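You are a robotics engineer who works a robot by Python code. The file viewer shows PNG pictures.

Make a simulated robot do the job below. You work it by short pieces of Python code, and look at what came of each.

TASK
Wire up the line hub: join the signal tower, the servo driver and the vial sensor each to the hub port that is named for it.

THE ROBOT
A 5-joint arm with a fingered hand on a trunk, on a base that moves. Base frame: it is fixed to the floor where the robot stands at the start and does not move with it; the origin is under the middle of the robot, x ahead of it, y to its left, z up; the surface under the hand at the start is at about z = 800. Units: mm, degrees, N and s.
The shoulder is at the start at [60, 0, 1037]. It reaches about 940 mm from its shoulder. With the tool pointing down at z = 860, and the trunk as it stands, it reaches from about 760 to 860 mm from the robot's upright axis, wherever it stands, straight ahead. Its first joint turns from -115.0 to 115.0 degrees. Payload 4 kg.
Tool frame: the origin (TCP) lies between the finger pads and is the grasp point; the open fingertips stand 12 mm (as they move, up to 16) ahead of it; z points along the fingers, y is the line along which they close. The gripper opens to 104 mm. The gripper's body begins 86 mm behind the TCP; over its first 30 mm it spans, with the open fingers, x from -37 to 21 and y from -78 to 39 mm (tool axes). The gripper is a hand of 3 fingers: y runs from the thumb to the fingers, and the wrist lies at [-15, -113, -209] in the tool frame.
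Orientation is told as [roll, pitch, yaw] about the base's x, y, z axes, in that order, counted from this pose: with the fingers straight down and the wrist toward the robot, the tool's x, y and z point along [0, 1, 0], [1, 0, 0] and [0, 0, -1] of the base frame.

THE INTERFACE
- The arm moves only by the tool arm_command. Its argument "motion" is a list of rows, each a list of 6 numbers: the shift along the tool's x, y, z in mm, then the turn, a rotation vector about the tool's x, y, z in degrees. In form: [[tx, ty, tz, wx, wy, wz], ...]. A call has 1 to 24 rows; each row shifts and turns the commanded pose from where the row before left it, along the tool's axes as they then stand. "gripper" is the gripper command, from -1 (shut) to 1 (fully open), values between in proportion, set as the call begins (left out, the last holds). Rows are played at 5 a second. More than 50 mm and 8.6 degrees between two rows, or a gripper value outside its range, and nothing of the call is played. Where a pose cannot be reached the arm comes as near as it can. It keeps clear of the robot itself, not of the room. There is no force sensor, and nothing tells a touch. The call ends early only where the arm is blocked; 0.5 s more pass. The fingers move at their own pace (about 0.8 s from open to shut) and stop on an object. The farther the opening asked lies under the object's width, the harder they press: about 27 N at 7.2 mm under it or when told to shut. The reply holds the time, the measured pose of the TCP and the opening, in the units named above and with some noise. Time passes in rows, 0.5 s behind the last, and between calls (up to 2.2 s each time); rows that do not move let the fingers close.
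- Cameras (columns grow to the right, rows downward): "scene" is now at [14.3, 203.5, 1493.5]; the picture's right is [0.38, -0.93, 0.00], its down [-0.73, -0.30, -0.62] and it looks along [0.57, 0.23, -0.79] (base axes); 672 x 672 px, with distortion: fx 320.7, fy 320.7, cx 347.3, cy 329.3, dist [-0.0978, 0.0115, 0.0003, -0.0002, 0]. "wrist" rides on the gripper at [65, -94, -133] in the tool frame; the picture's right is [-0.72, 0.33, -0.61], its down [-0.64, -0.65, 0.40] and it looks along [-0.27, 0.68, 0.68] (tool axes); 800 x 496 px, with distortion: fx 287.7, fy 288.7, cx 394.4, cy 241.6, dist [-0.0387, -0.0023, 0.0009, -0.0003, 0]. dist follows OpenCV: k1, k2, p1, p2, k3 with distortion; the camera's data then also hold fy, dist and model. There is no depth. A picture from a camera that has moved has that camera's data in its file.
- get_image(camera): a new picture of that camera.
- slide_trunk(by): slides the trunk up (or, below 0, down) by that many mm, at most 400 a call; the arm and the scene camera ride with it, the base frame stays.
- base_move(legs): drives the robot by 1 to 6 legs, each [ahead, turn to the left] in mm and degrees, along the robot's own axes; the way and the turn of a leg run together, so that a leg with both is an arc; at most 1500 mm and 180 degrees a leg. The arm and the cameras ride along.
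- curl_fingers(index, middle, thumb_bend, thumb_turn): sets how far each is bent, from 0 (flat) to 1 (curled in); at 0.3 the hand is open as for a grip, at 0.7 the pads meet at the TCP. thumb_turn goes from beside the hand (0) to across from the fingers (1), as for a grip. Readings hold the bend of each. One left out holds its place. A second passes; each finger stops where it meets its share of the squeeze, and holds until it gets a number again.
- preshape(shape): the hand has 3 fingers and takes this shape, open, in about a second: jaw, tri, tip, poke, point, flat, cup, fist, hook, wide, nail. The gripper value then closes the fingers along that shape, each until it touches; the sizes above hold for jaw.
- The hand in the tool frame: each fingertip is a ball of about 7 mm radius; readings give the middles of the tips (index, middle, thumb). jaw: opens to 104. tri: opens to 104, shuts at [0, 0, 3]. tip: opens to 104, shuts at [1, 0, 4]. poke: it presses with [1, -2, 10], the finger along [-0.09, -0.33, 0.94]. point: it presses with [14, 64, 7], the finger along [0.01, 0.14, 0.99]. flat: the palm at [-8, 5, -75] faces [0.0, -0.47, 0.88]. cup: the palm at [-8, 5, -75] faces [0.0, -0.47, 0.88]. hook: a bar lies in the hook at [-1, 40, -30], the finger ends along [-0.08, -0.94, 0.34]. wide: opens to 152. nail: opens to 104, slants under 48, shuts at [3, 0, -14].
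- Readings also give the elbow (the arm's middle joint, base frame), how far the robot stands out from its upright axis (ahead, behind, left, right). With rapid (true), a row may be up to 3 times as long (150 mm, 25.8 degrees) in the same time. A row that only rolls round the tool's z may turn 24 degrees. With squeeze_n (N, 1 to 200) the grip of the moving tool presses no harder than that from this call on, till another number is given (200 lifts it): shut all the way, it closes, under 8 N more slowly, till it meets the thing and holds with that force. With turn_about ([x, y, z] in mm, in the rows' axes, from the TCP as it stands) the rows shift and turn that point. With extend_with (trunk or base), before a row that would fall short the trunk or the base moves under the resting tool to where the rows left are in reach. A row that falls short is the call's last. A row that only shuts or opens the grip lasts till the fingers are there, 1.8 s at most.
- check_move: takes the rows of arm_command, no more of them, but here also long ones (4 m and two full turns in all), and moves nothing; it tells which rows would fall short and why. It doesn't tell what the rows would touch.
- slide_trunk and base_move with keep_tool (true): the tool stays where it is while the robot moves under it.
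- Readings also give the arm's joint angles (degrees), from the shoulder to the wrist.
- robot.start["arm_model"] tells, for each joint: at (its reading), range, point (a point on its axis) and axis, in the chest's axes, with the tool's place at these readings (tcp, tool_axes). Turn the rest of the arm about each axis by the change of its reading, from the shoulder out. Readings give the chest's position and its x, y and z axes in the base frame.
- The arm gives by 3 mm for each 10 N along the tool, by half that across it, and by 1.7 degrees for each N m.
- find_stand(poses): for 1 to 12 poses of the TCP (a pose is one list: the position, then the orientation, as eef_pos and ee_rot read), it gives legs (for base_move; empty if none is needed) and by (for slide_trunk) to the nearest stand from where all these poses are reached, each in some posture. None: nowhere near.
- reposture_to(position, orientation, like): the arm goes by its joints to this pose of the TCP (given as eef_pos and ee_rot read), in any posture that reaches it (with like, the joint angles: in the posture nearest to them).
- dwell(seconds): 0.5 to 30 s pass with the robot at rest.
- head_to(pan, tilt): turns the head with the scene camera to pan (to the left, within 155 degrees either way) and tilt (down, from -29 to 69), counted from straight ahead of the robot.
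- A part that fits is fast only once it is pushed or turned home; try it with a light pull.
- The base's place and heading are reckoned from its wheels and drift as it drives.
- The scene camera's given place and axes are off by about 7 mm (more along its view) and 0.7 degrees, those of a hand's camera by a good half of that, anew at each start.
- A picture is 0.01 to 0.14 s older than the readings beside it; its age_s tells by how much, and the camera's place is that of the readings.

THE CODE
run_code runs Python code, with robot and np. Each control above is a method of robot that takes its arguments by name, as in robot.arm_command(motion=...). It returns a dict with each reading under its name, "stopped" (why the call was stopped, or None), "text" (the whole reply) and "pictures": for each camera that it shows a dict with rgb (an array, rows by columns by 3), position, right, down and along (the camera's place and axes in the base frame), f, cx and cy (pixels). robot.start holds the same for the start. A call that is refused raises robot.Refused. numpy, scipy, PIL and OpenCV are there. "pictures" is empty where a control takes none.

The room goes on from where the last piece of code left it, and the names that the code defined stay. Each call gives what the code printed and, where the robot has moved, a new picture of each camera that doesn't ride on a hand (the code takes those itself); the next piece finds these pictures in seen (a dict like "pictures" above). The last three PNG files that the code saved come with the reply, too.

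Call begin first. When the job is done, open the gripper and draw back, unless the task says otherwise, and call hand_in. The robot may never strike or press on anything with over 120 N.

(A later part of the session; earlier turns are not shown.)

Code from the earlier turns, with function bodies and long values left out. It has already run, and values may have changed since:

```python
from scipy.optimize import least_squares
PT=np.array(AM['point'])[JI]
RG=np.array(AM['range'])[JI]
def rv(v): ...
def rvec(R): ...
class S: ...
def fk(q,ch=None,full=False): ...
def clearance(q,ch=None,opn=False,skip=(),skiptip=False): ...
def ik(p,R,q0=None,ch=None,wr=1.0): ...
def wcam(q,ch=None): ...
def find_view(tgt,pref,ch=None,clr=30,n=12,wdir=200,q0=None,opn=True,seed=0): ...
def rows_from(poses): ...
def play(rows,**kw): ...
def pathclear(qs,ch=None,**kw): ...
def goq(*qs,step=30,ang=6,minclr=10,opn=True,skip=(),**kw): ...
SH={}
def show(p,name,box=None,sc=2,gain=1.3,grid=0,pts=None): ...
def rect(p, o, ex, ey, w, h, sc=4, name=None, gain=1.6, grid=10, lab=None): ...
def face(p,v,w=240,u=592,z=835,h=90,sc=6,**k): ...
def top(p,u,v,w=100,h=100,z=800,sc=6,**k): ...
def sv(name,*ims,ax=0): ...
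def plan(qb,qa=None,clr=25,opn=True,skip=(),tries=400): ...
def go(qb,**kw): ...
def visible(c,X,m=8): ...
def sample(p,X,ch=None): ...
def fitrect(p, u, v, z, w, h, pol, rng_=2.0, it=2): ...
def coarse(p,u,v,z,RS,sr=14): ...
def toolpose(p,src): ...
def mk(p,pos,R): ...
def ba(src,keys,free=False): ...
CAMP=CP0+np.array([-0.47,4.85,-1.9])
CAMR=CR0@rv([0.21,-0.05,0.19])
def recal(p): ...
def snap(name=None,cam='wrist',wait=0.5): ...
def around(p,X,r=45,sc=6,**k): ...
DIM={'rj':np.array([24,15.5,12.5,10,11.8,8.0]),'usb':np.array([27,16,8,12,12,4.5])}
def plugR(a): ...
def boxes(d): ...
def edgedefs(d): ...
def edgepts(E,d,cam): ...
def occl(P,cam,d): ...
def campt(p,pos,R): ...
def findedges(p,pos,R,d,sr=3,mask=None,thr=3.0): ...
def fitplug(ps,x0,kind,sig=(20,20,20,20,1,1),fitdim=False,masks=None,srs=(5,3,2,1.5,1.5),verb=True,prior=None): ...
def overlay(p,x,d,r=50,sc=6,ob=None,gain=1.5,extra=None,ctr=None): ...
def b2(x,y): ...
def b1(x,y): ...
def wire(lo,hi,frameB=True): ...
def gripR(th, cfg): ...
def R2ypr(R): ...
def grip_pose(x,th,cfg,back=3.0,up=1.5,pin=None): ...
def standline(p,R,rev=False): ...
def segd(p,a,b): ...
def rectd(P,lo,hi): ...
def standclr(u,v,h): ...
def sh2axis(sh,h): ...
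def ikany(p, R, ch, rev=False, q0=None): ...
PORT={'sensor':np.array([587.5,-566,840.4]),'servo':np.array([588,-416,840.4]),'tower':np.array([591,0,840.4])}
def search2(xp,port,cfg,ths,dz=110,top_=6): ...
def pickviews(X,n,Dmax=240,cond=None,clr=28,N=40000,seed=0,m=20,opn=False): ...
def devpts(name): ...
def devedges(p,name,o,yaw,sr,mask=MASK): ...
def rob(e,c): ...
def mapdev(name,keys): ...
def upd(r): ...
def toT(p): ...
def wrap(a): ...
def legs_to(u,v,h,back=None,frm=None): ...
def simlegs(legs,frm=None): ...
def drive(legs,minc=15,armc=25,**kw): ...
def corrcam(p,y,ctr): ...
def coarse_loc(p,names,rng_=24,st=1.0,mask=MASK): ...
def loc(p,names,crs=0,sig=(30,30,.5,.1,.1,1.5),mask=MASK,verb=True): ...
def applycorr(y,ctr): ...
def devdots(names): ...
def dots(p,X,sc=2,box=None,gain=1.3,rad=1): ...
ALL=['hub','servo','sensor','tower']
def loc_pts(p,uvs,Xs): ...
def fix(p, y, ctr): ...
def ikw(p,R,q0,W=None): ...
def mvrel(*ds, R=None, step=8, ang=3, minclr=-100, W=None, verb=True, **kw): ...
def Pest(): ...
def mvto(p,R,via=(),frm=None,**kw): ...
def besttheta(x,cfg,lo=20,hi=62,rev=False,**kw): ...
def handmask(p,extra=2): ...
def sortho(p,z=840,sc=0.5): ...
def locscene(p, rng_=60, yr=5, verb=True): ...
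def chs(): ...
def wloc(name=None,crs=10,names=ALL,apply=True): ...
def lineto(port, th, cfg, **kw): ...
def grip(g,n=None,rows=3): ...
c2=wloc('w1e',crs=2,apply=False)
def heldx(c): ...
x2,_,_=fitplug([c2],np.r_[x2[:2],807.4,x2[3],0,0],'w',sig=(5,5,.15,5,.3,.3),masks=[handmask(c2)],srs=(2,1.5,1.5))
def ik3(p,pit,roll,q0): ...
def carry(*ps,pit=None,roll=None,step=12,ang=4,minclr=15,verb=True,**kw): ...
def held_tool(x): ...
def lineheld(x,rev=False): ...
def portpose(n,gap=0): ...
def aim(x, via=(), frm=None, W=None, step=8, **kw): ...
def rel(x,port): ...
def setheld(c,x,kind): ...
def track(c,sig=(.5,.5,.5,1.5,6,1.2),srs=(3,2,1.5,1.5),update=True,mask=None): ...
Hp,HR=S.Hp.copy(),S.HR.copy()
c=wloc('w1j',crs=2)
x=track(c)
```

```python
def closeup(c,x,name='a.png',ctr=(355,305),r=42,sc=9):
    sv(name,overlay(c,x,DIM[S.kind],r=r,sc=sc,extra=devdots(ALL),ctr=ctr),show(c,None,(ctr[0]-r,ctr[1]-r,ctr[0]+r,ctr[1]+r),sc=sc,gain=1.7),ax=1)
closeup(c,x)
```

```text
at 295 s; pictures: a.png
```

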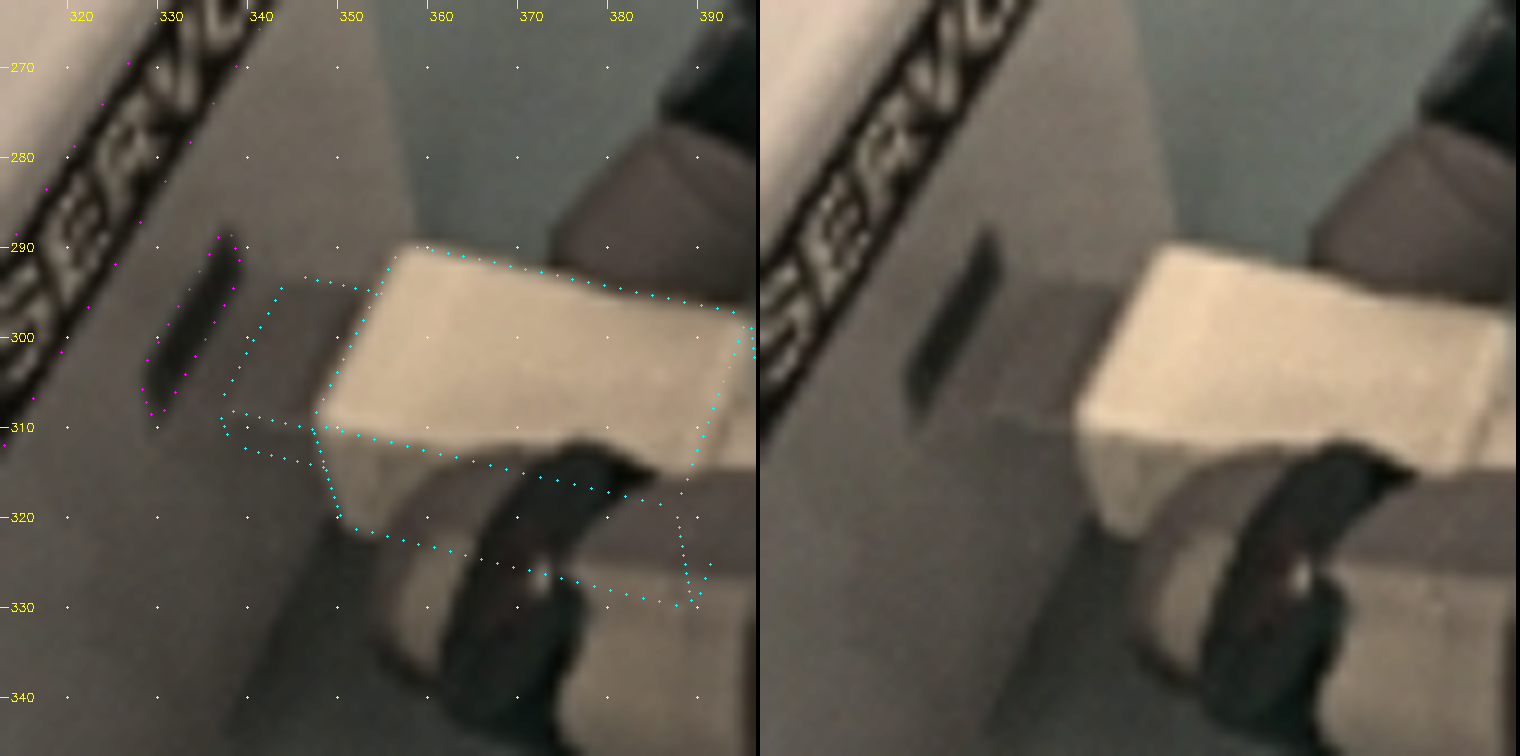

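```python
def setpivot(piv,dyaw=0):
    Ry=rv([0,piv,0]); S.Hp=S.pin+Ry@(S.Hp0-S.pin); S.HR=Ry@S.HR0
SIG=(.5,.5,.5,0.7,6,1.0)
def step(d,port,name=None,**kw):
    mvrel(rv([0,0,.36])@np.array(d,float),step=kw.pop('step',1.5),verb=False,**kw)
    p=snap(); c,y,ctr=loc(p,ALL,verb=False,sig=(3,3,.5,.1,.1,.3)); S.c=c
    if name: SH[name]=c
    print('TCP',(c['P']-PORT[port]).round(2),'tips',c['tips'][[0,2]].tolist())
    x=track(c,sig=SIG); rel(x,port); return c,x
x=track(c,sig=SIG); rel(x,'hSERVO')
c,x=step([2.0,-0.2,1.0],'hSERVO')
im1=show(c,None,(313,263,397,347),sc=6,gain=2.2)
c,x=step([2.0,0,0],'hSERVO')
im2=show(c,None,(313,263,397,347),sc=6,gain=2.2)
c,x=step([2.0,0,0],'hSERVO')
im3=show(c,None,(313,263,397,347),sc=6,gain=2.2)
sv('b.png',im1,im2,im3,ax=1); closeup(c,x)
```

```text
held x [ 564.45 -277.98  839.19    1.91    1.07    0.42] change [-0.01  0.01  0.02  0.64 -0.74 -0.21] pivot 3.4 off prior [ 0.4  0.1  0.4 -0.5  0.1  0.4]
nose(8mm) to port [-5.37  0.53 -1.44] ypr [1.6 1.1 0.4]
TCP [-29.64  -2.26   4.28] tips [[1.8, 10.5, 3.4], [2.0, -14.0, 3.3]]
held x [ 566.8  -278.61  840.41    2.98   -0.69    0.64] change [ 0.01 -0.01 -0.1   0.97 -1.68  0.18] pivot 5.0 off prior [0.3 0.1 0.3 0.4 0.1 0.6]
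nose(8mm) to port [-3.04  0.27  0.41] ypr [ 2.6 -0.7  0.6]
TCP [-27.81  -2.13   4.24] tips [[1.8, 10.5, 3.4], [2.0, -14.0, 3.3]]
held x [ 568.77 -278.53  840.4     2.39   -2.29    0.18] change [ 0.13 -0.05  0.03 -0.64 -1.54 -0.46] pivot 6.6 off prior [ 0.3  0.   0.2 -0.2  0.1  0.3]
nose(8mm) to port [-1.08  0.12  0.98] ypr [ 2.  -2.3  0.2]
TCP [-25.6   -2.61   4.42] tips [[1.2, 11.1, 3.9], [1.6, -14.4, 2.9]]
held x [ 570.64 -279.13  840.43    2.38    3.02   -0.1 ] change [-0.34 -0.14 -0.16 -0.1   5.4  -0.34] pivot 1.1 off prior [ 0.3 -0.1  0.3 -0.3 -0.1 -0.4]
nose(8mm) to port [ 0.78 -0.49 -0.91] ypr [ 2.   3.  -0.1]
at 300 s; pictures: scene, b.png, a.png
```

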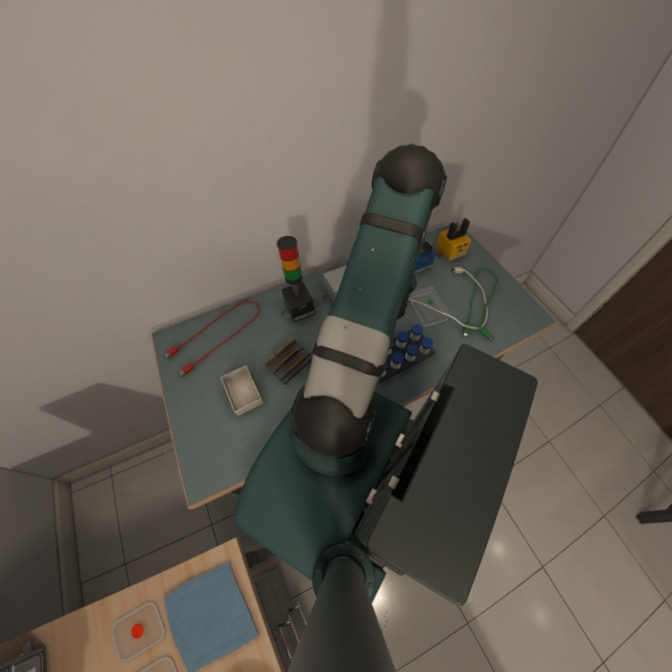

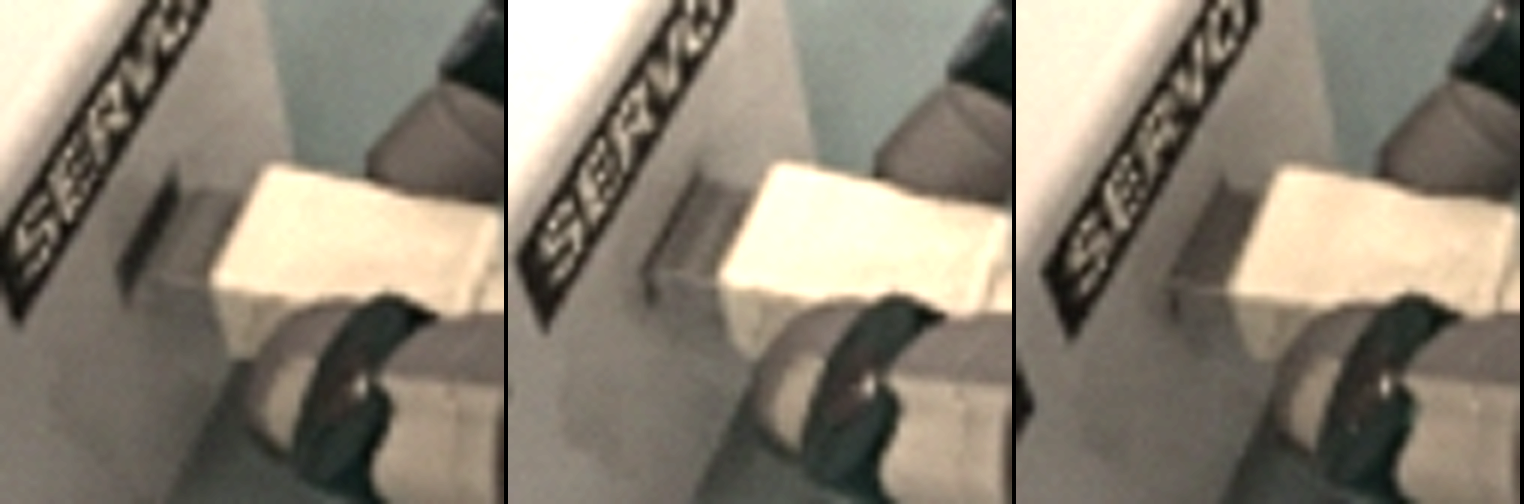

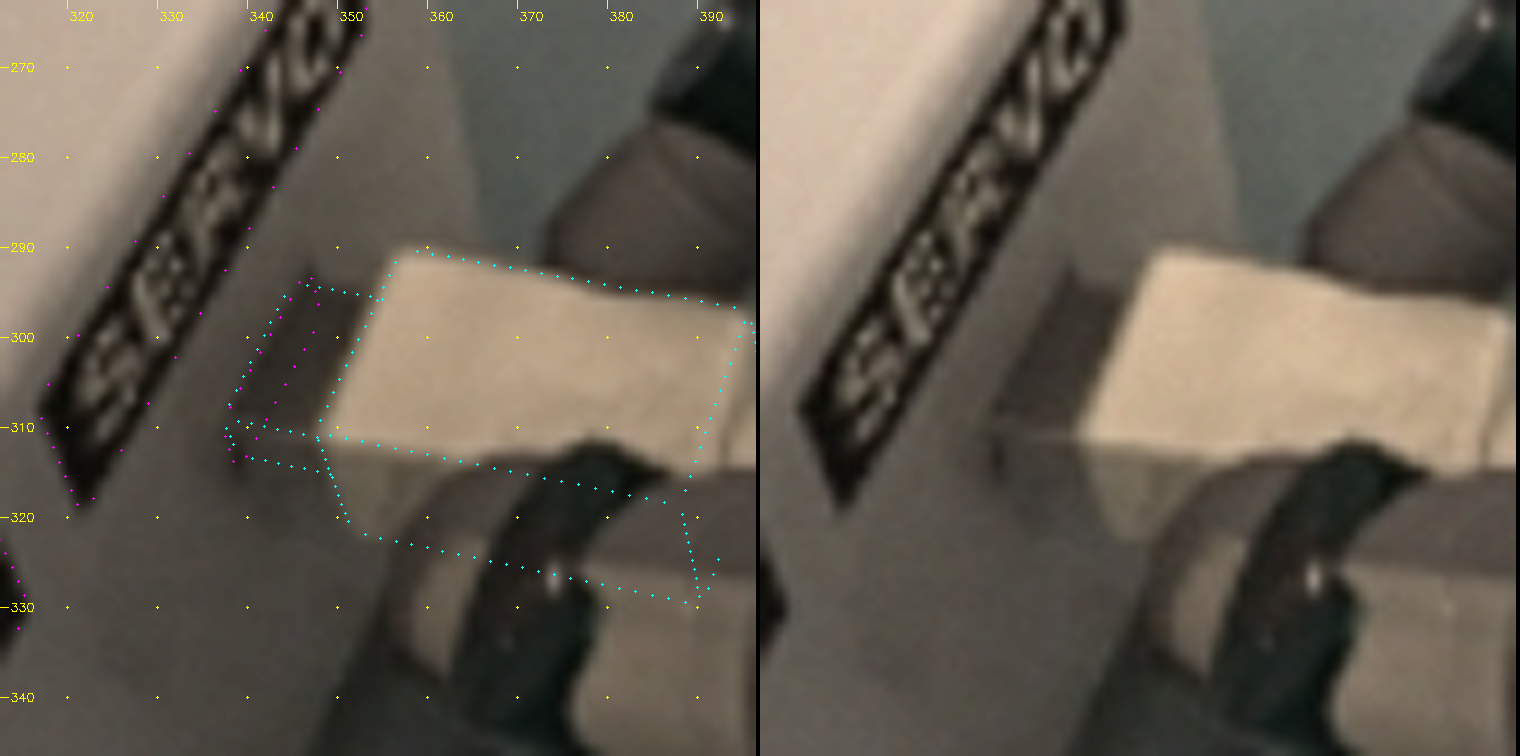

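```python
ims=[]
c,x=step([2.5,0.3,-0.8],'hSERVO'); ims.append(show(c,None,(313,263,397,347),sc=6,gain=2.2))
c,x=step([2.5,0,0],'hSERVO'); ims.append(show(c,None,(313,263,397,347),sc=6,gain=2.2))
sv('b.png',*ims,ax=1); closeup(c,x)
```

```text
TCP [-24.    -1.98   3.91] tips [[0.9, 11.8, 3.5], [0.7, -12.9, 2.5]]
held x [ 571.38 -279.25  839.93    2.93    0.51   -0.06] change [-0.85 -0.77  0.01  0.42 -2.49 -0.07] pivot 3.1 off prior [-0.7 -0.9  0.2  0.1 -0.5 -0.3]
nose(8mm) to port [ 1.54 -0.41 -0.51] ypr [ 2.6  0.5 -0.1]
TCP [-22.78  -1.93   4.36] tips [[0.9, 11.8, 3.5], [0.7, -12.9, 2.5]]
held x [ 572.29 -279.25  840.2     3.27    0.36   -0.07] change [-0.31 -0.06 -0.18  0.28 -0.14 -0.1 ] pivot 4.1 off prior [-1.  -0.9 -0.   0.4  0.4 -0.4]
nose(8mm) to port [ 2.44 -0.3  -0.18] ypr [ 2.9  0.4 -0.1]
at 302 s; pictures: scene, b.png, a.png
```

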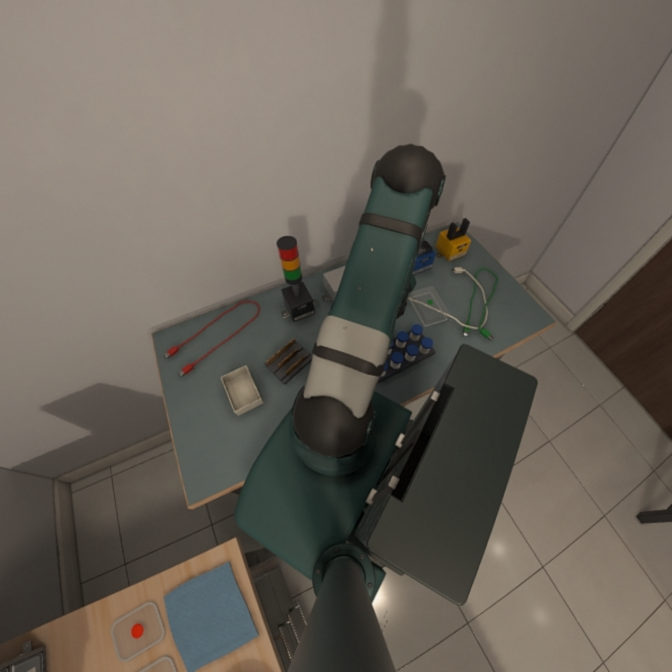

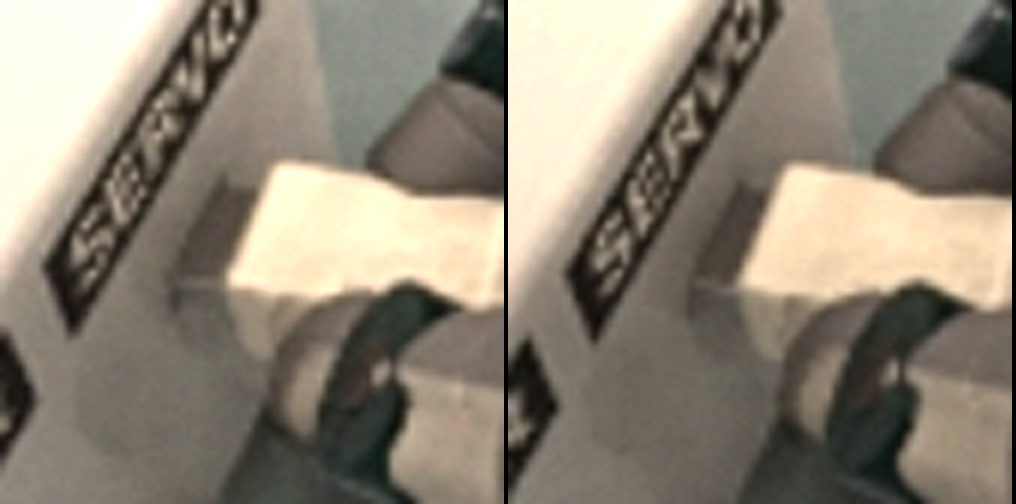

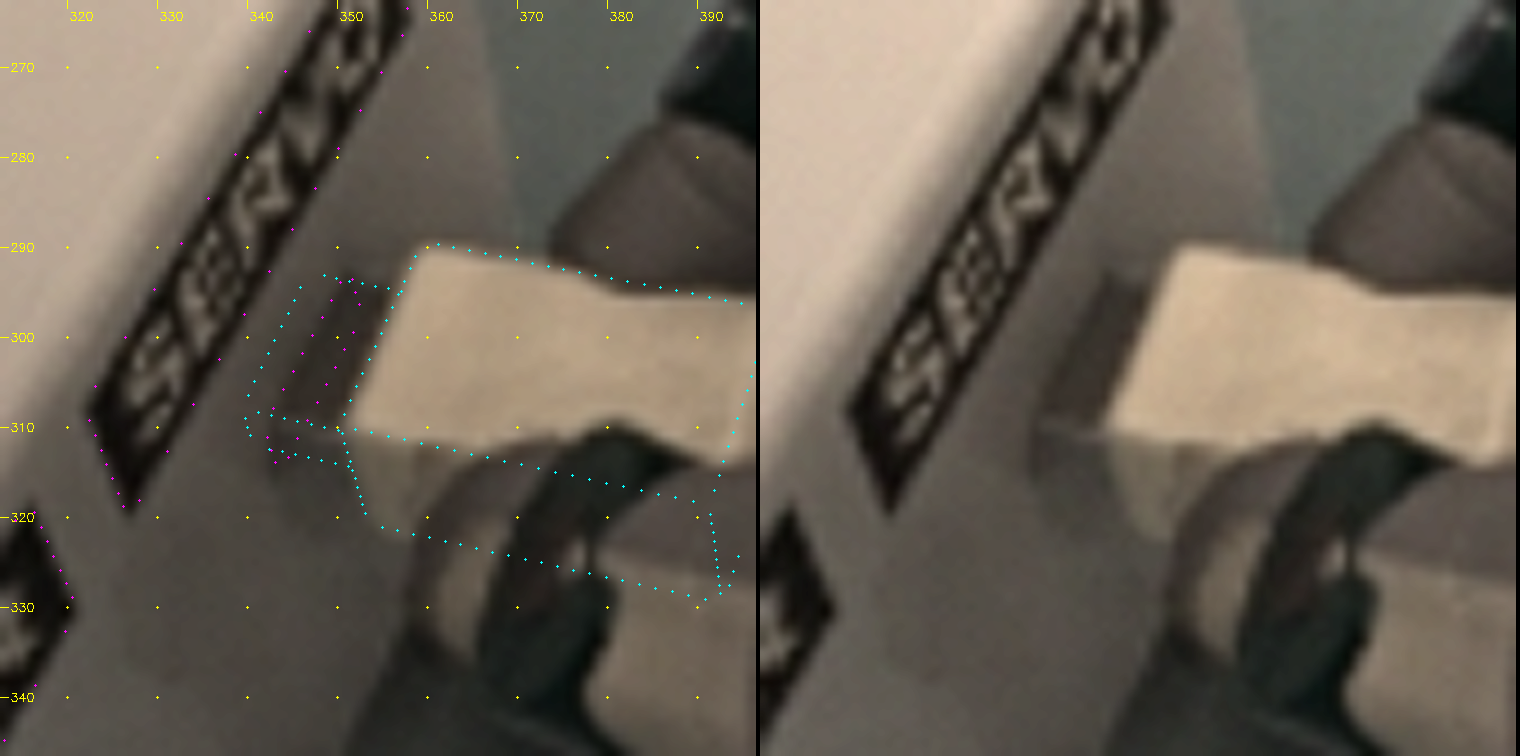

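```python
ims=[]
SIG=(1.5,1,.5,1.0,6,1.0)
c,x=step([3.5,0.6,0],'hSERVO'); ims.append(show(c,None,(313,263,397,347),sc=6,gain=2.2))
c,x=step([3.0,0.2,0],'hSERVO'); ims.append(show(c,None,(313,263,397,347),sc=6,gain=2.2))
sv('b.png',*ims,ax=1); closeup(c,x)
```

```text
TCP [-21.59  -1.06   3.72] tips [[0.9, 11.8, 3.5], [1.3, -12.6, 1.7]]
held x [ 573.36 -278.51  839.93    2.2    -1.9     0.59] change [-0.13 -0.16  0.37 -1.16 -2.18  0.46] pivot 5.8 off prior [-1.2 -1.1  0.3 -0.8 -0.2  0.2]
nose(8mm) to port [3.52 0.05 0.37] ypr [ 1.8 -1.9  0.6]
TCP [-17.52  -1.03   3.59] tips [[0.9, 11.8, 3.5], [1.3, -12.6, 1.7]]
held x [ 577.73 -278.58  839.55    2.36   -2.4     0.62] change [ 0.31 -0.13 -0.25 -0.19 -0.5  -0.02] pivot 6.4 off prior [-1.  -1.2 -0.  -0.9 -0.   0.2]
nose(8mm) to port [7.88 0.01 0.17] ypr [ 2.  -2.4  0.6]
at 305 s; pictures: scene, b.png, a.png
```

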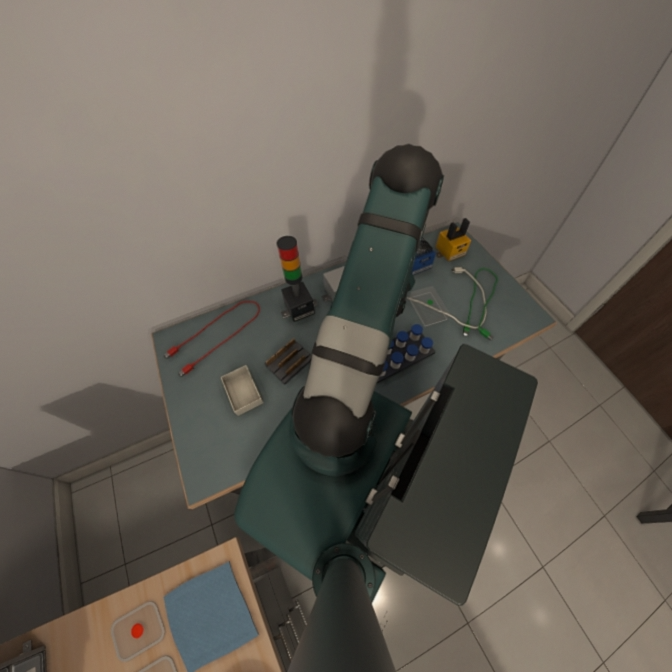

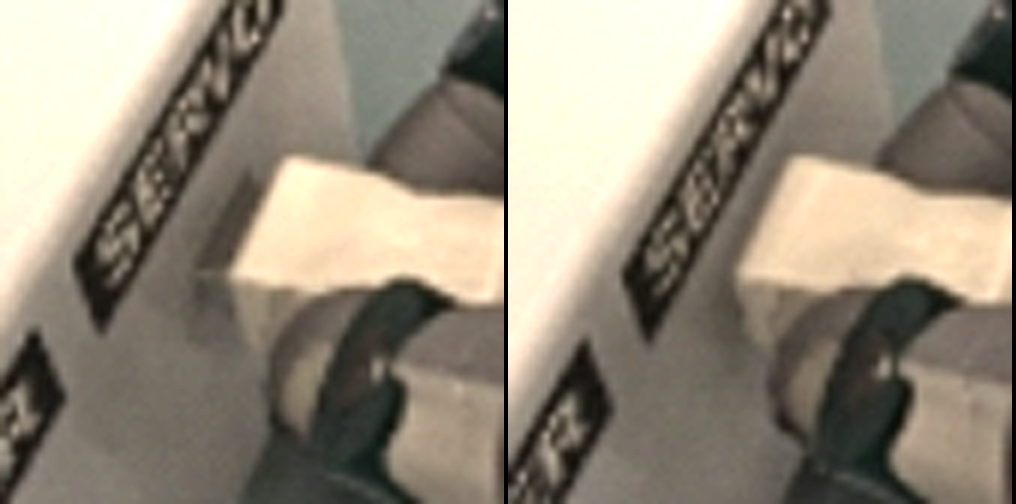

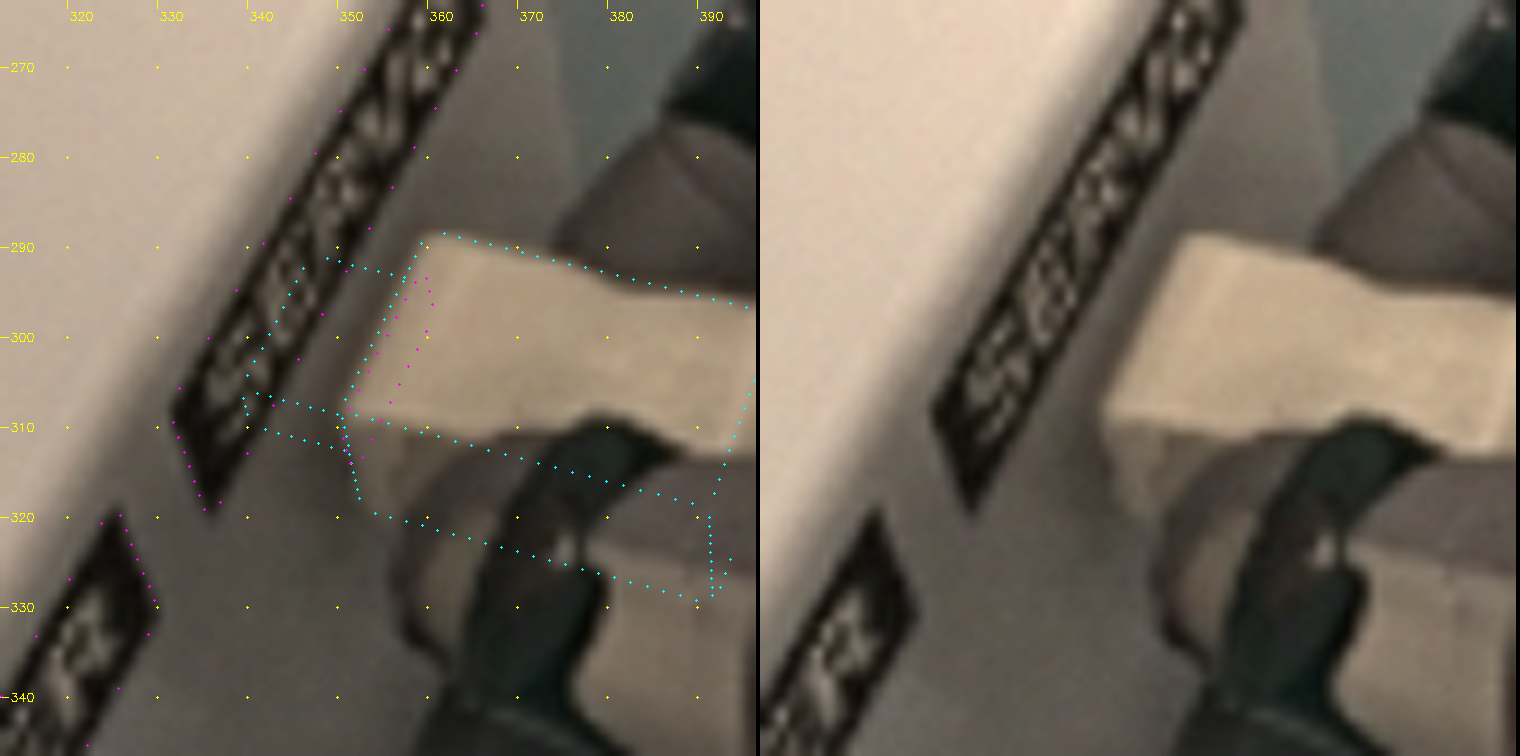

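```python
c,x=step([1.5,0,0],'hSERVO')
c,x=step([-4.5,0,0],'hSERVO')
c,x=step([-1.5,0,0],'hSERVO')
closeup(c,x)
```

```text
TCP [-17.13  -0.78   4.12] tips [[0.9, 11.8, 3.5], [1.3, -12.6, 1.7]]
held x [ 577.72 -278.23  840.32    1.67    0.15    1.19] change [-0.41  0.1   0.24 -0.69  2.55  0.54] pivot 4.0 off prior [-1.2 -1.1  0.3 -1.7  0.1  0.6]
nose(8mm) to port [7.9  0.11 0.02] ypr [1.3 0.1 1.2]
TCP [-18.13  -0.78   3.79] tips [[0.9, 11.8, 3.5], [1.9, -12.8, 1.8]]
held x [ 577.98 -278.42  839.61    1.45   -0.34    1.04] change [ 1.26 -0.18 -0.37 -0.12 -0.55 -0.06] pivot 4.4 off prior [ 0.  -1.3 -0.1 -1.8 -0.   0.6]
nose(8mm) to port [ 8.16 -0.15 -0.51] ypr [ 1.1 -0.3  1. ]
TCP [-18.81  -0.86   3.74] tips [[0.6, 11.0, 3.4], [3.5, -15.5, 2.5]]
held x [ 577.85 -277.7   839.7     0.59   -2.28    0.95] change [ 0.55  0.81  0.14 -0.86 -1.94 -0.02] pivot 6.1 off prior [ 0.5 -0.5  0.  -2.6 -0.3  0.6]
nose(8mm) to port [8.02 0.25 0.28] ypr [ 0.2 -2.3  1. ]
at 309 s; pictures: scene, a.png
```

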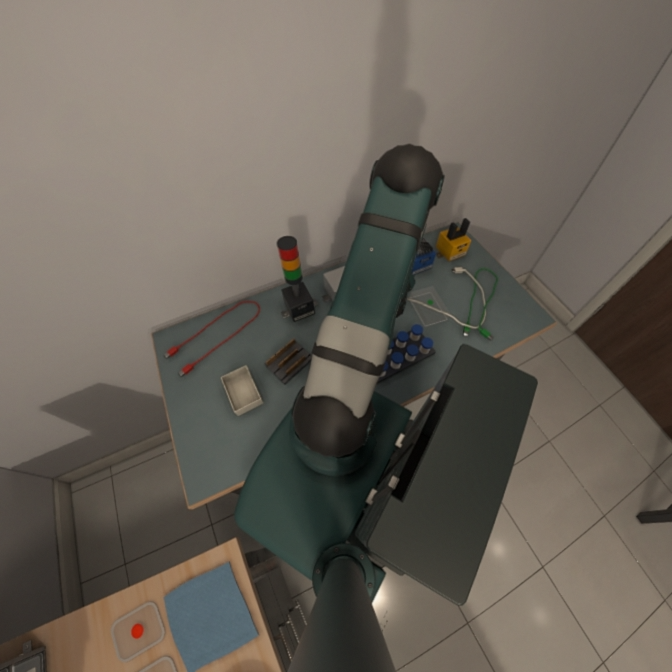

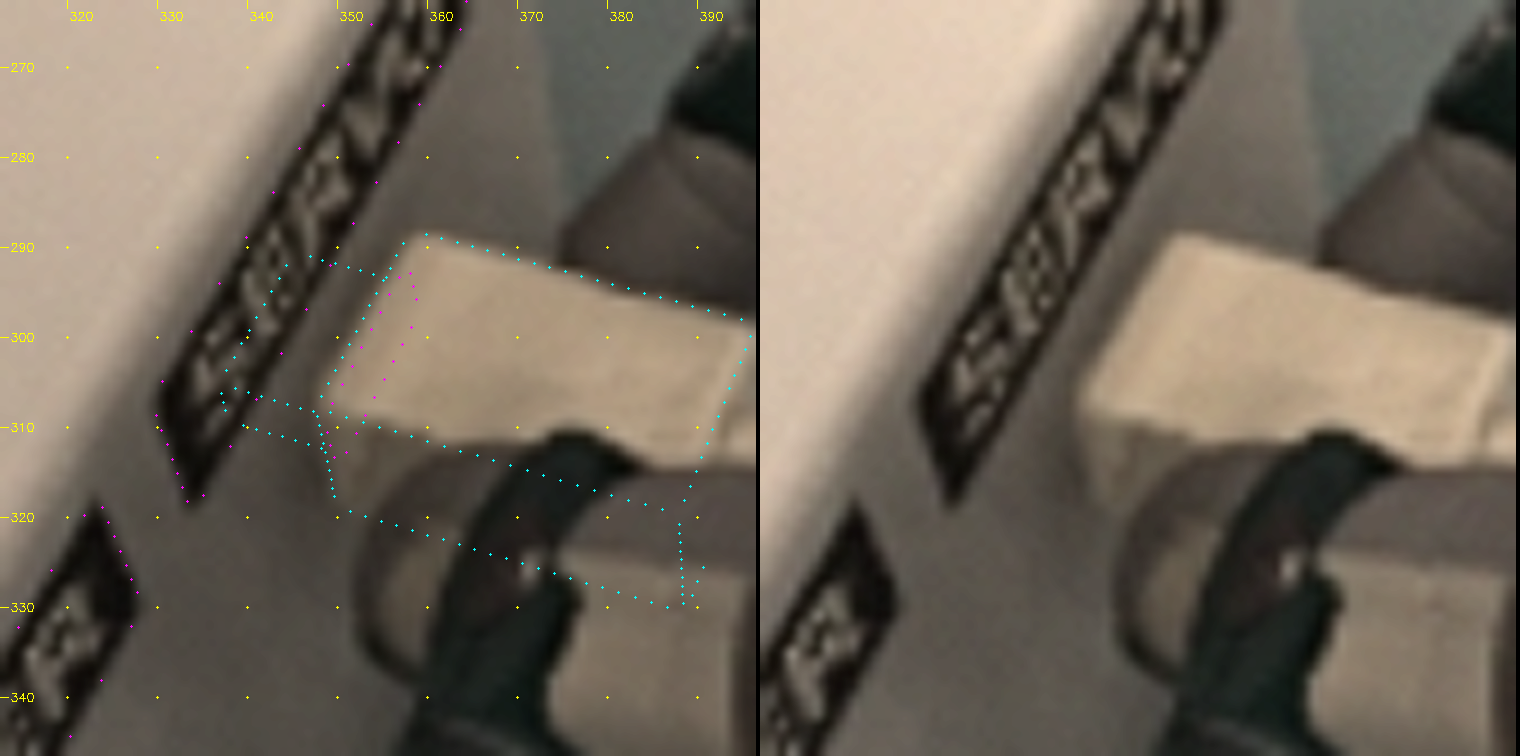

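```python
c,x=step([-1.3,0,0],'hSERVO')
c,x=step([3.8,0,0],'hSERVO')
c,x=step([-2.0,0,0],'hSERVO')
grip(-0.45,rows=4)
mvrel([-6,0,14],[-25,0,45],step=6)
c=wloc('w1k',crs=3)
xx,_,_=fitplug([c],portpose('hSERVO'),'w',sig=(3,.5,.5,3,3,1),masks=[handmask(c)]); rel(xx,'hSERVO')
show(c,'b.png');
```

```text
TCP [-19.21  -1.25   3.5 ] tips [[0.1, 10.3, 4.1], [3.5, -15.5, 2.5]]
held x [ 577.66 -277.59  839.86    1.19   -3.96    1.2 ] change [ 0.22  0.51  0.4   0.67 -1.71  0.32] pivot 8.0 off prior [ 0.6  0.   0.3 -2.  -0.1  1. ]
nose(8mm) to port [7.8  0.58 1.04] ypr [ 0.8 -4.   1.2]
TCP [-17.97  -0.76   3.6 ] tips [[0.6, 10.8, 3.6], [2.7, -13.1, 2.1]]
held x [ 577.84 -277.88  839.51    1.2    -1.89    1.12] change [-1.07 -0.81 -0.45 -0.04  2.09 -0.29] pivot 6.5 off prior [-0.4 -0.8 -0.1 -2.   0.6  0.7]
nose(8mm) to port [ 8.01  0.29 -0.05] ypr [ 0.8 -1.9  1.1]
TCP [-18.17  -1.02   3.81] tips [[1.5, 10.4, 3.8], [0.3, -13.6, 2.8]]
held x [ 577.79 -277.95  839.44    1.     -2.37    1.11] change [ 0.16  0.19 -0.29 -0.24 -0.47  0.01] pivot 6.7 off prior [-0.3 -0.6 -0.4 -2.2  0.2  0.7]
nose(8mm) to port [7.96 0.15 0.05] ypr [ 0.6 -2.4  1.1]
grip -0.45 None gap 28.8 [[0.3, 22.9, 4.1], [-9.3, -3.9, -48.2], [-0.6, -22.7, 2.9]] None
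mv [-25.   0.  45.] rot err [-0.6  0.7 -1.3] clr (np.float64(31.1), 'clear', 6) p [ 545.375 -277.931  889.3  ] gap 28.7
loc [ 0.189  0.144 -0.832  0.019 -0.063  0.017] sd [0.15 0.11 0.27 0.09 0.09 0.07] n [166, 8, 0, 0] rms 0.42
base now [133.088  47.937  33.11 ]
plug [ 577.219 -277.474  840.485   -0.597    2.603    1.235] sd [0.226 0.211 0.423 0.673 1.309 0.677]  n [92] rms 0.65
nose(8mm) to port [ 7.38  0.05 -0.7 ] ypr [-1.   2.6  1.2]
at 317 s; pictures: scene, b.png
```

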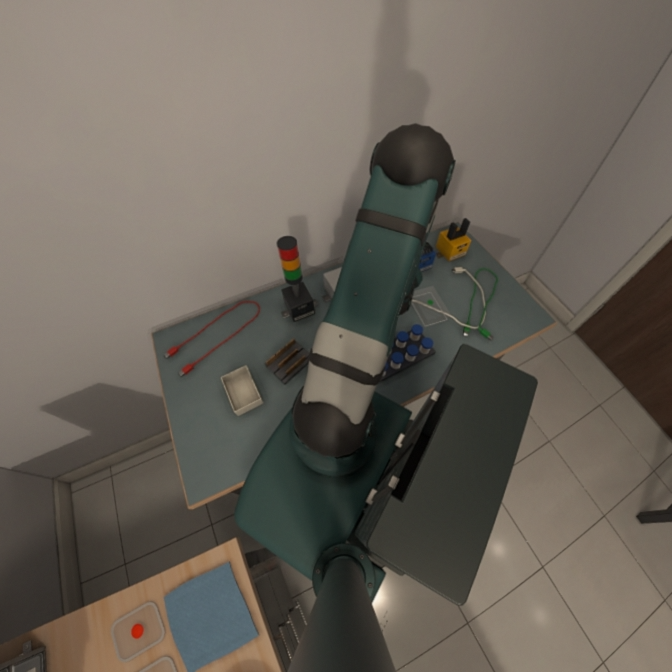

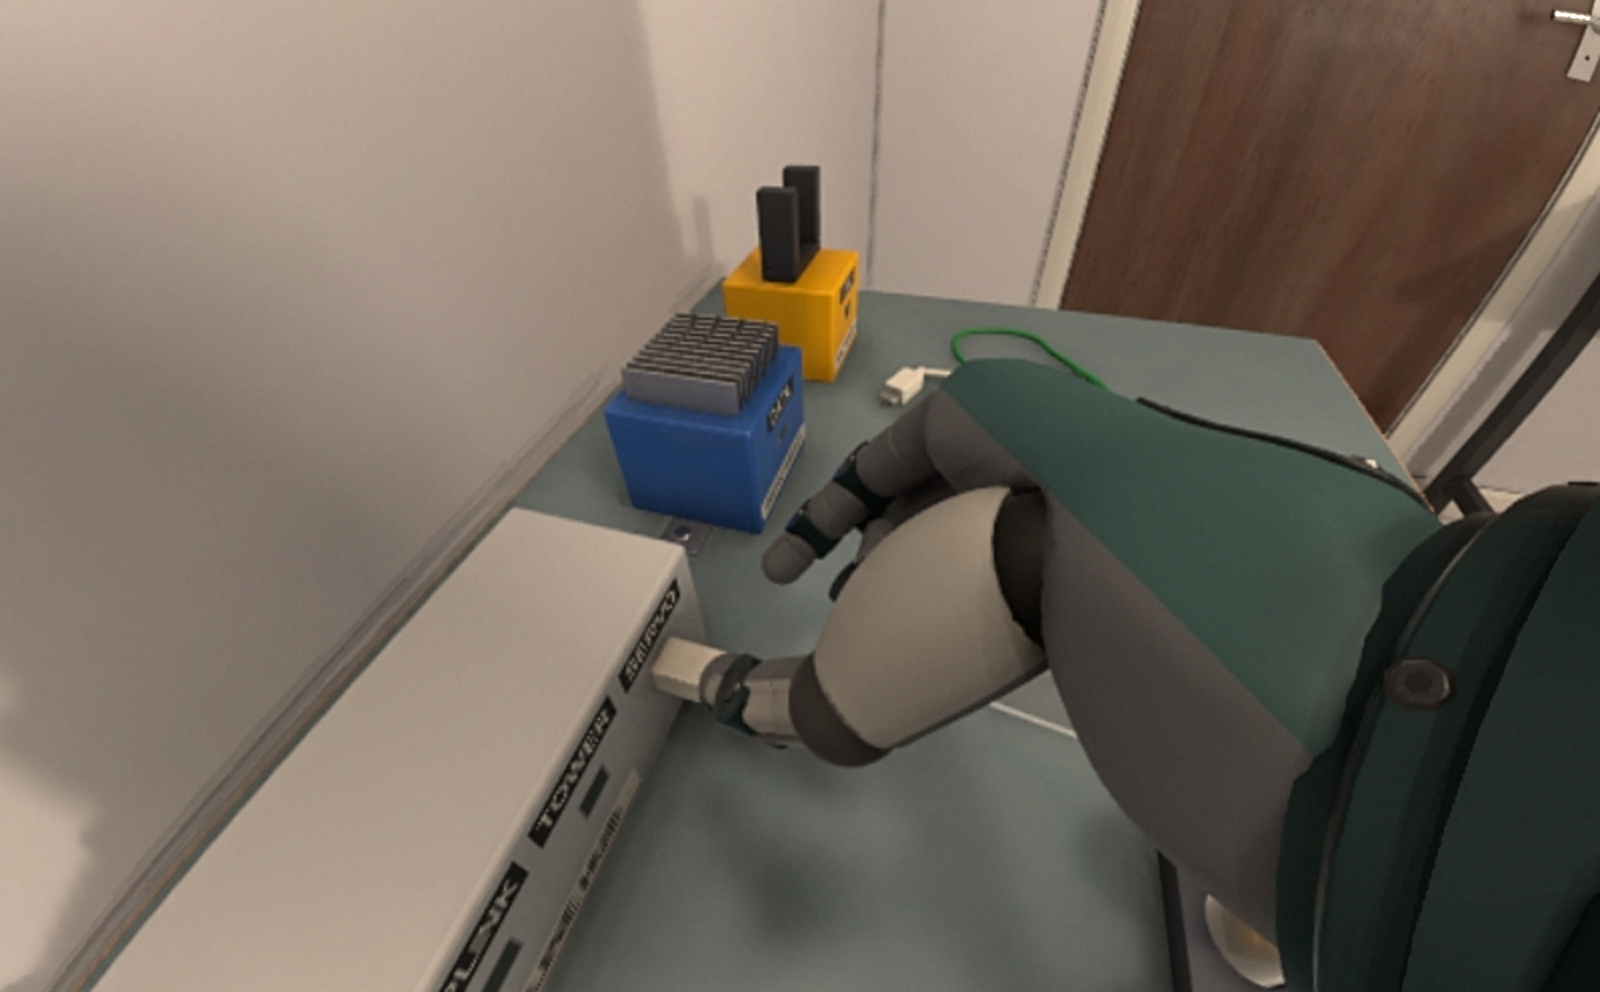

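```python
carry([520,-290,980])
def topview(u,v,z=1080,px=(-0.45,-0.05)):
    best=None
    sh=S.cp+S.cR@PT[1]; j1=S.base[2]-np.degrees(np.arctan2(v-sh[1],u-sh[0]))
    for r0 in (-60,0,60):
        d0=np.array([px[0],px[1],1.]);d0/=np.linalg.norm(d0)
        def f(q):
            pp,RR=fk(q); return np.r_[pp+RR@CAMP-[u,v,z],100*(RR@CAMR@d0-[0,0,-1])]
        o=least_squares(f,np.clip([j1,40,85,55,r0],RG[:,0]+3,RG[:,1]-3),bounds=(RG[:,0]+2,RG[:,1]-2))
        if best is None or o.cost<best[0]-1: best=(o.cost,o.x)
    return best[1]
q=topview(450,-470,1090); print(q,fk(q)[0],wcam(q)['position'],clearance(q))
go(q,opn=False); c=wloc('top1',crs=3,apply=False)
show(c,'b.png'); top(c,430,-460,480,400,z=806,sc=3,grid=50,name='a.png');
```

```text
carry p [ 521.16  -290.701  978.6  ] q [ 85.3  22.6 138.9 -36.1  56.9] clr (np.float64(71.6), 'clear', 6) gap 28.7
[101.285  65.601  43.617  63.52  -41.095] [ 419.712 -541.194  934.626] [ 450. -470. 1090.] (np.float64(106.7), 'sensor', 7)
q [101.2  65.7  43.5  63.9 -41.1] err [-0.085  0.099 -0.117  0.38  -0.005] p [ 421.438 -538.816  932.9  ] clr (np.float64(57.9), 'sensor', 6)
loc [-0.302  1.354 -0.722  0.005  0.086  0.049] sd [0.18 0.32 0.26 0.08 0.08 0.06] n [0, 96, 102, 0] rms 0.48
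at 324 s; pictures: scene, b.png, a.png
```

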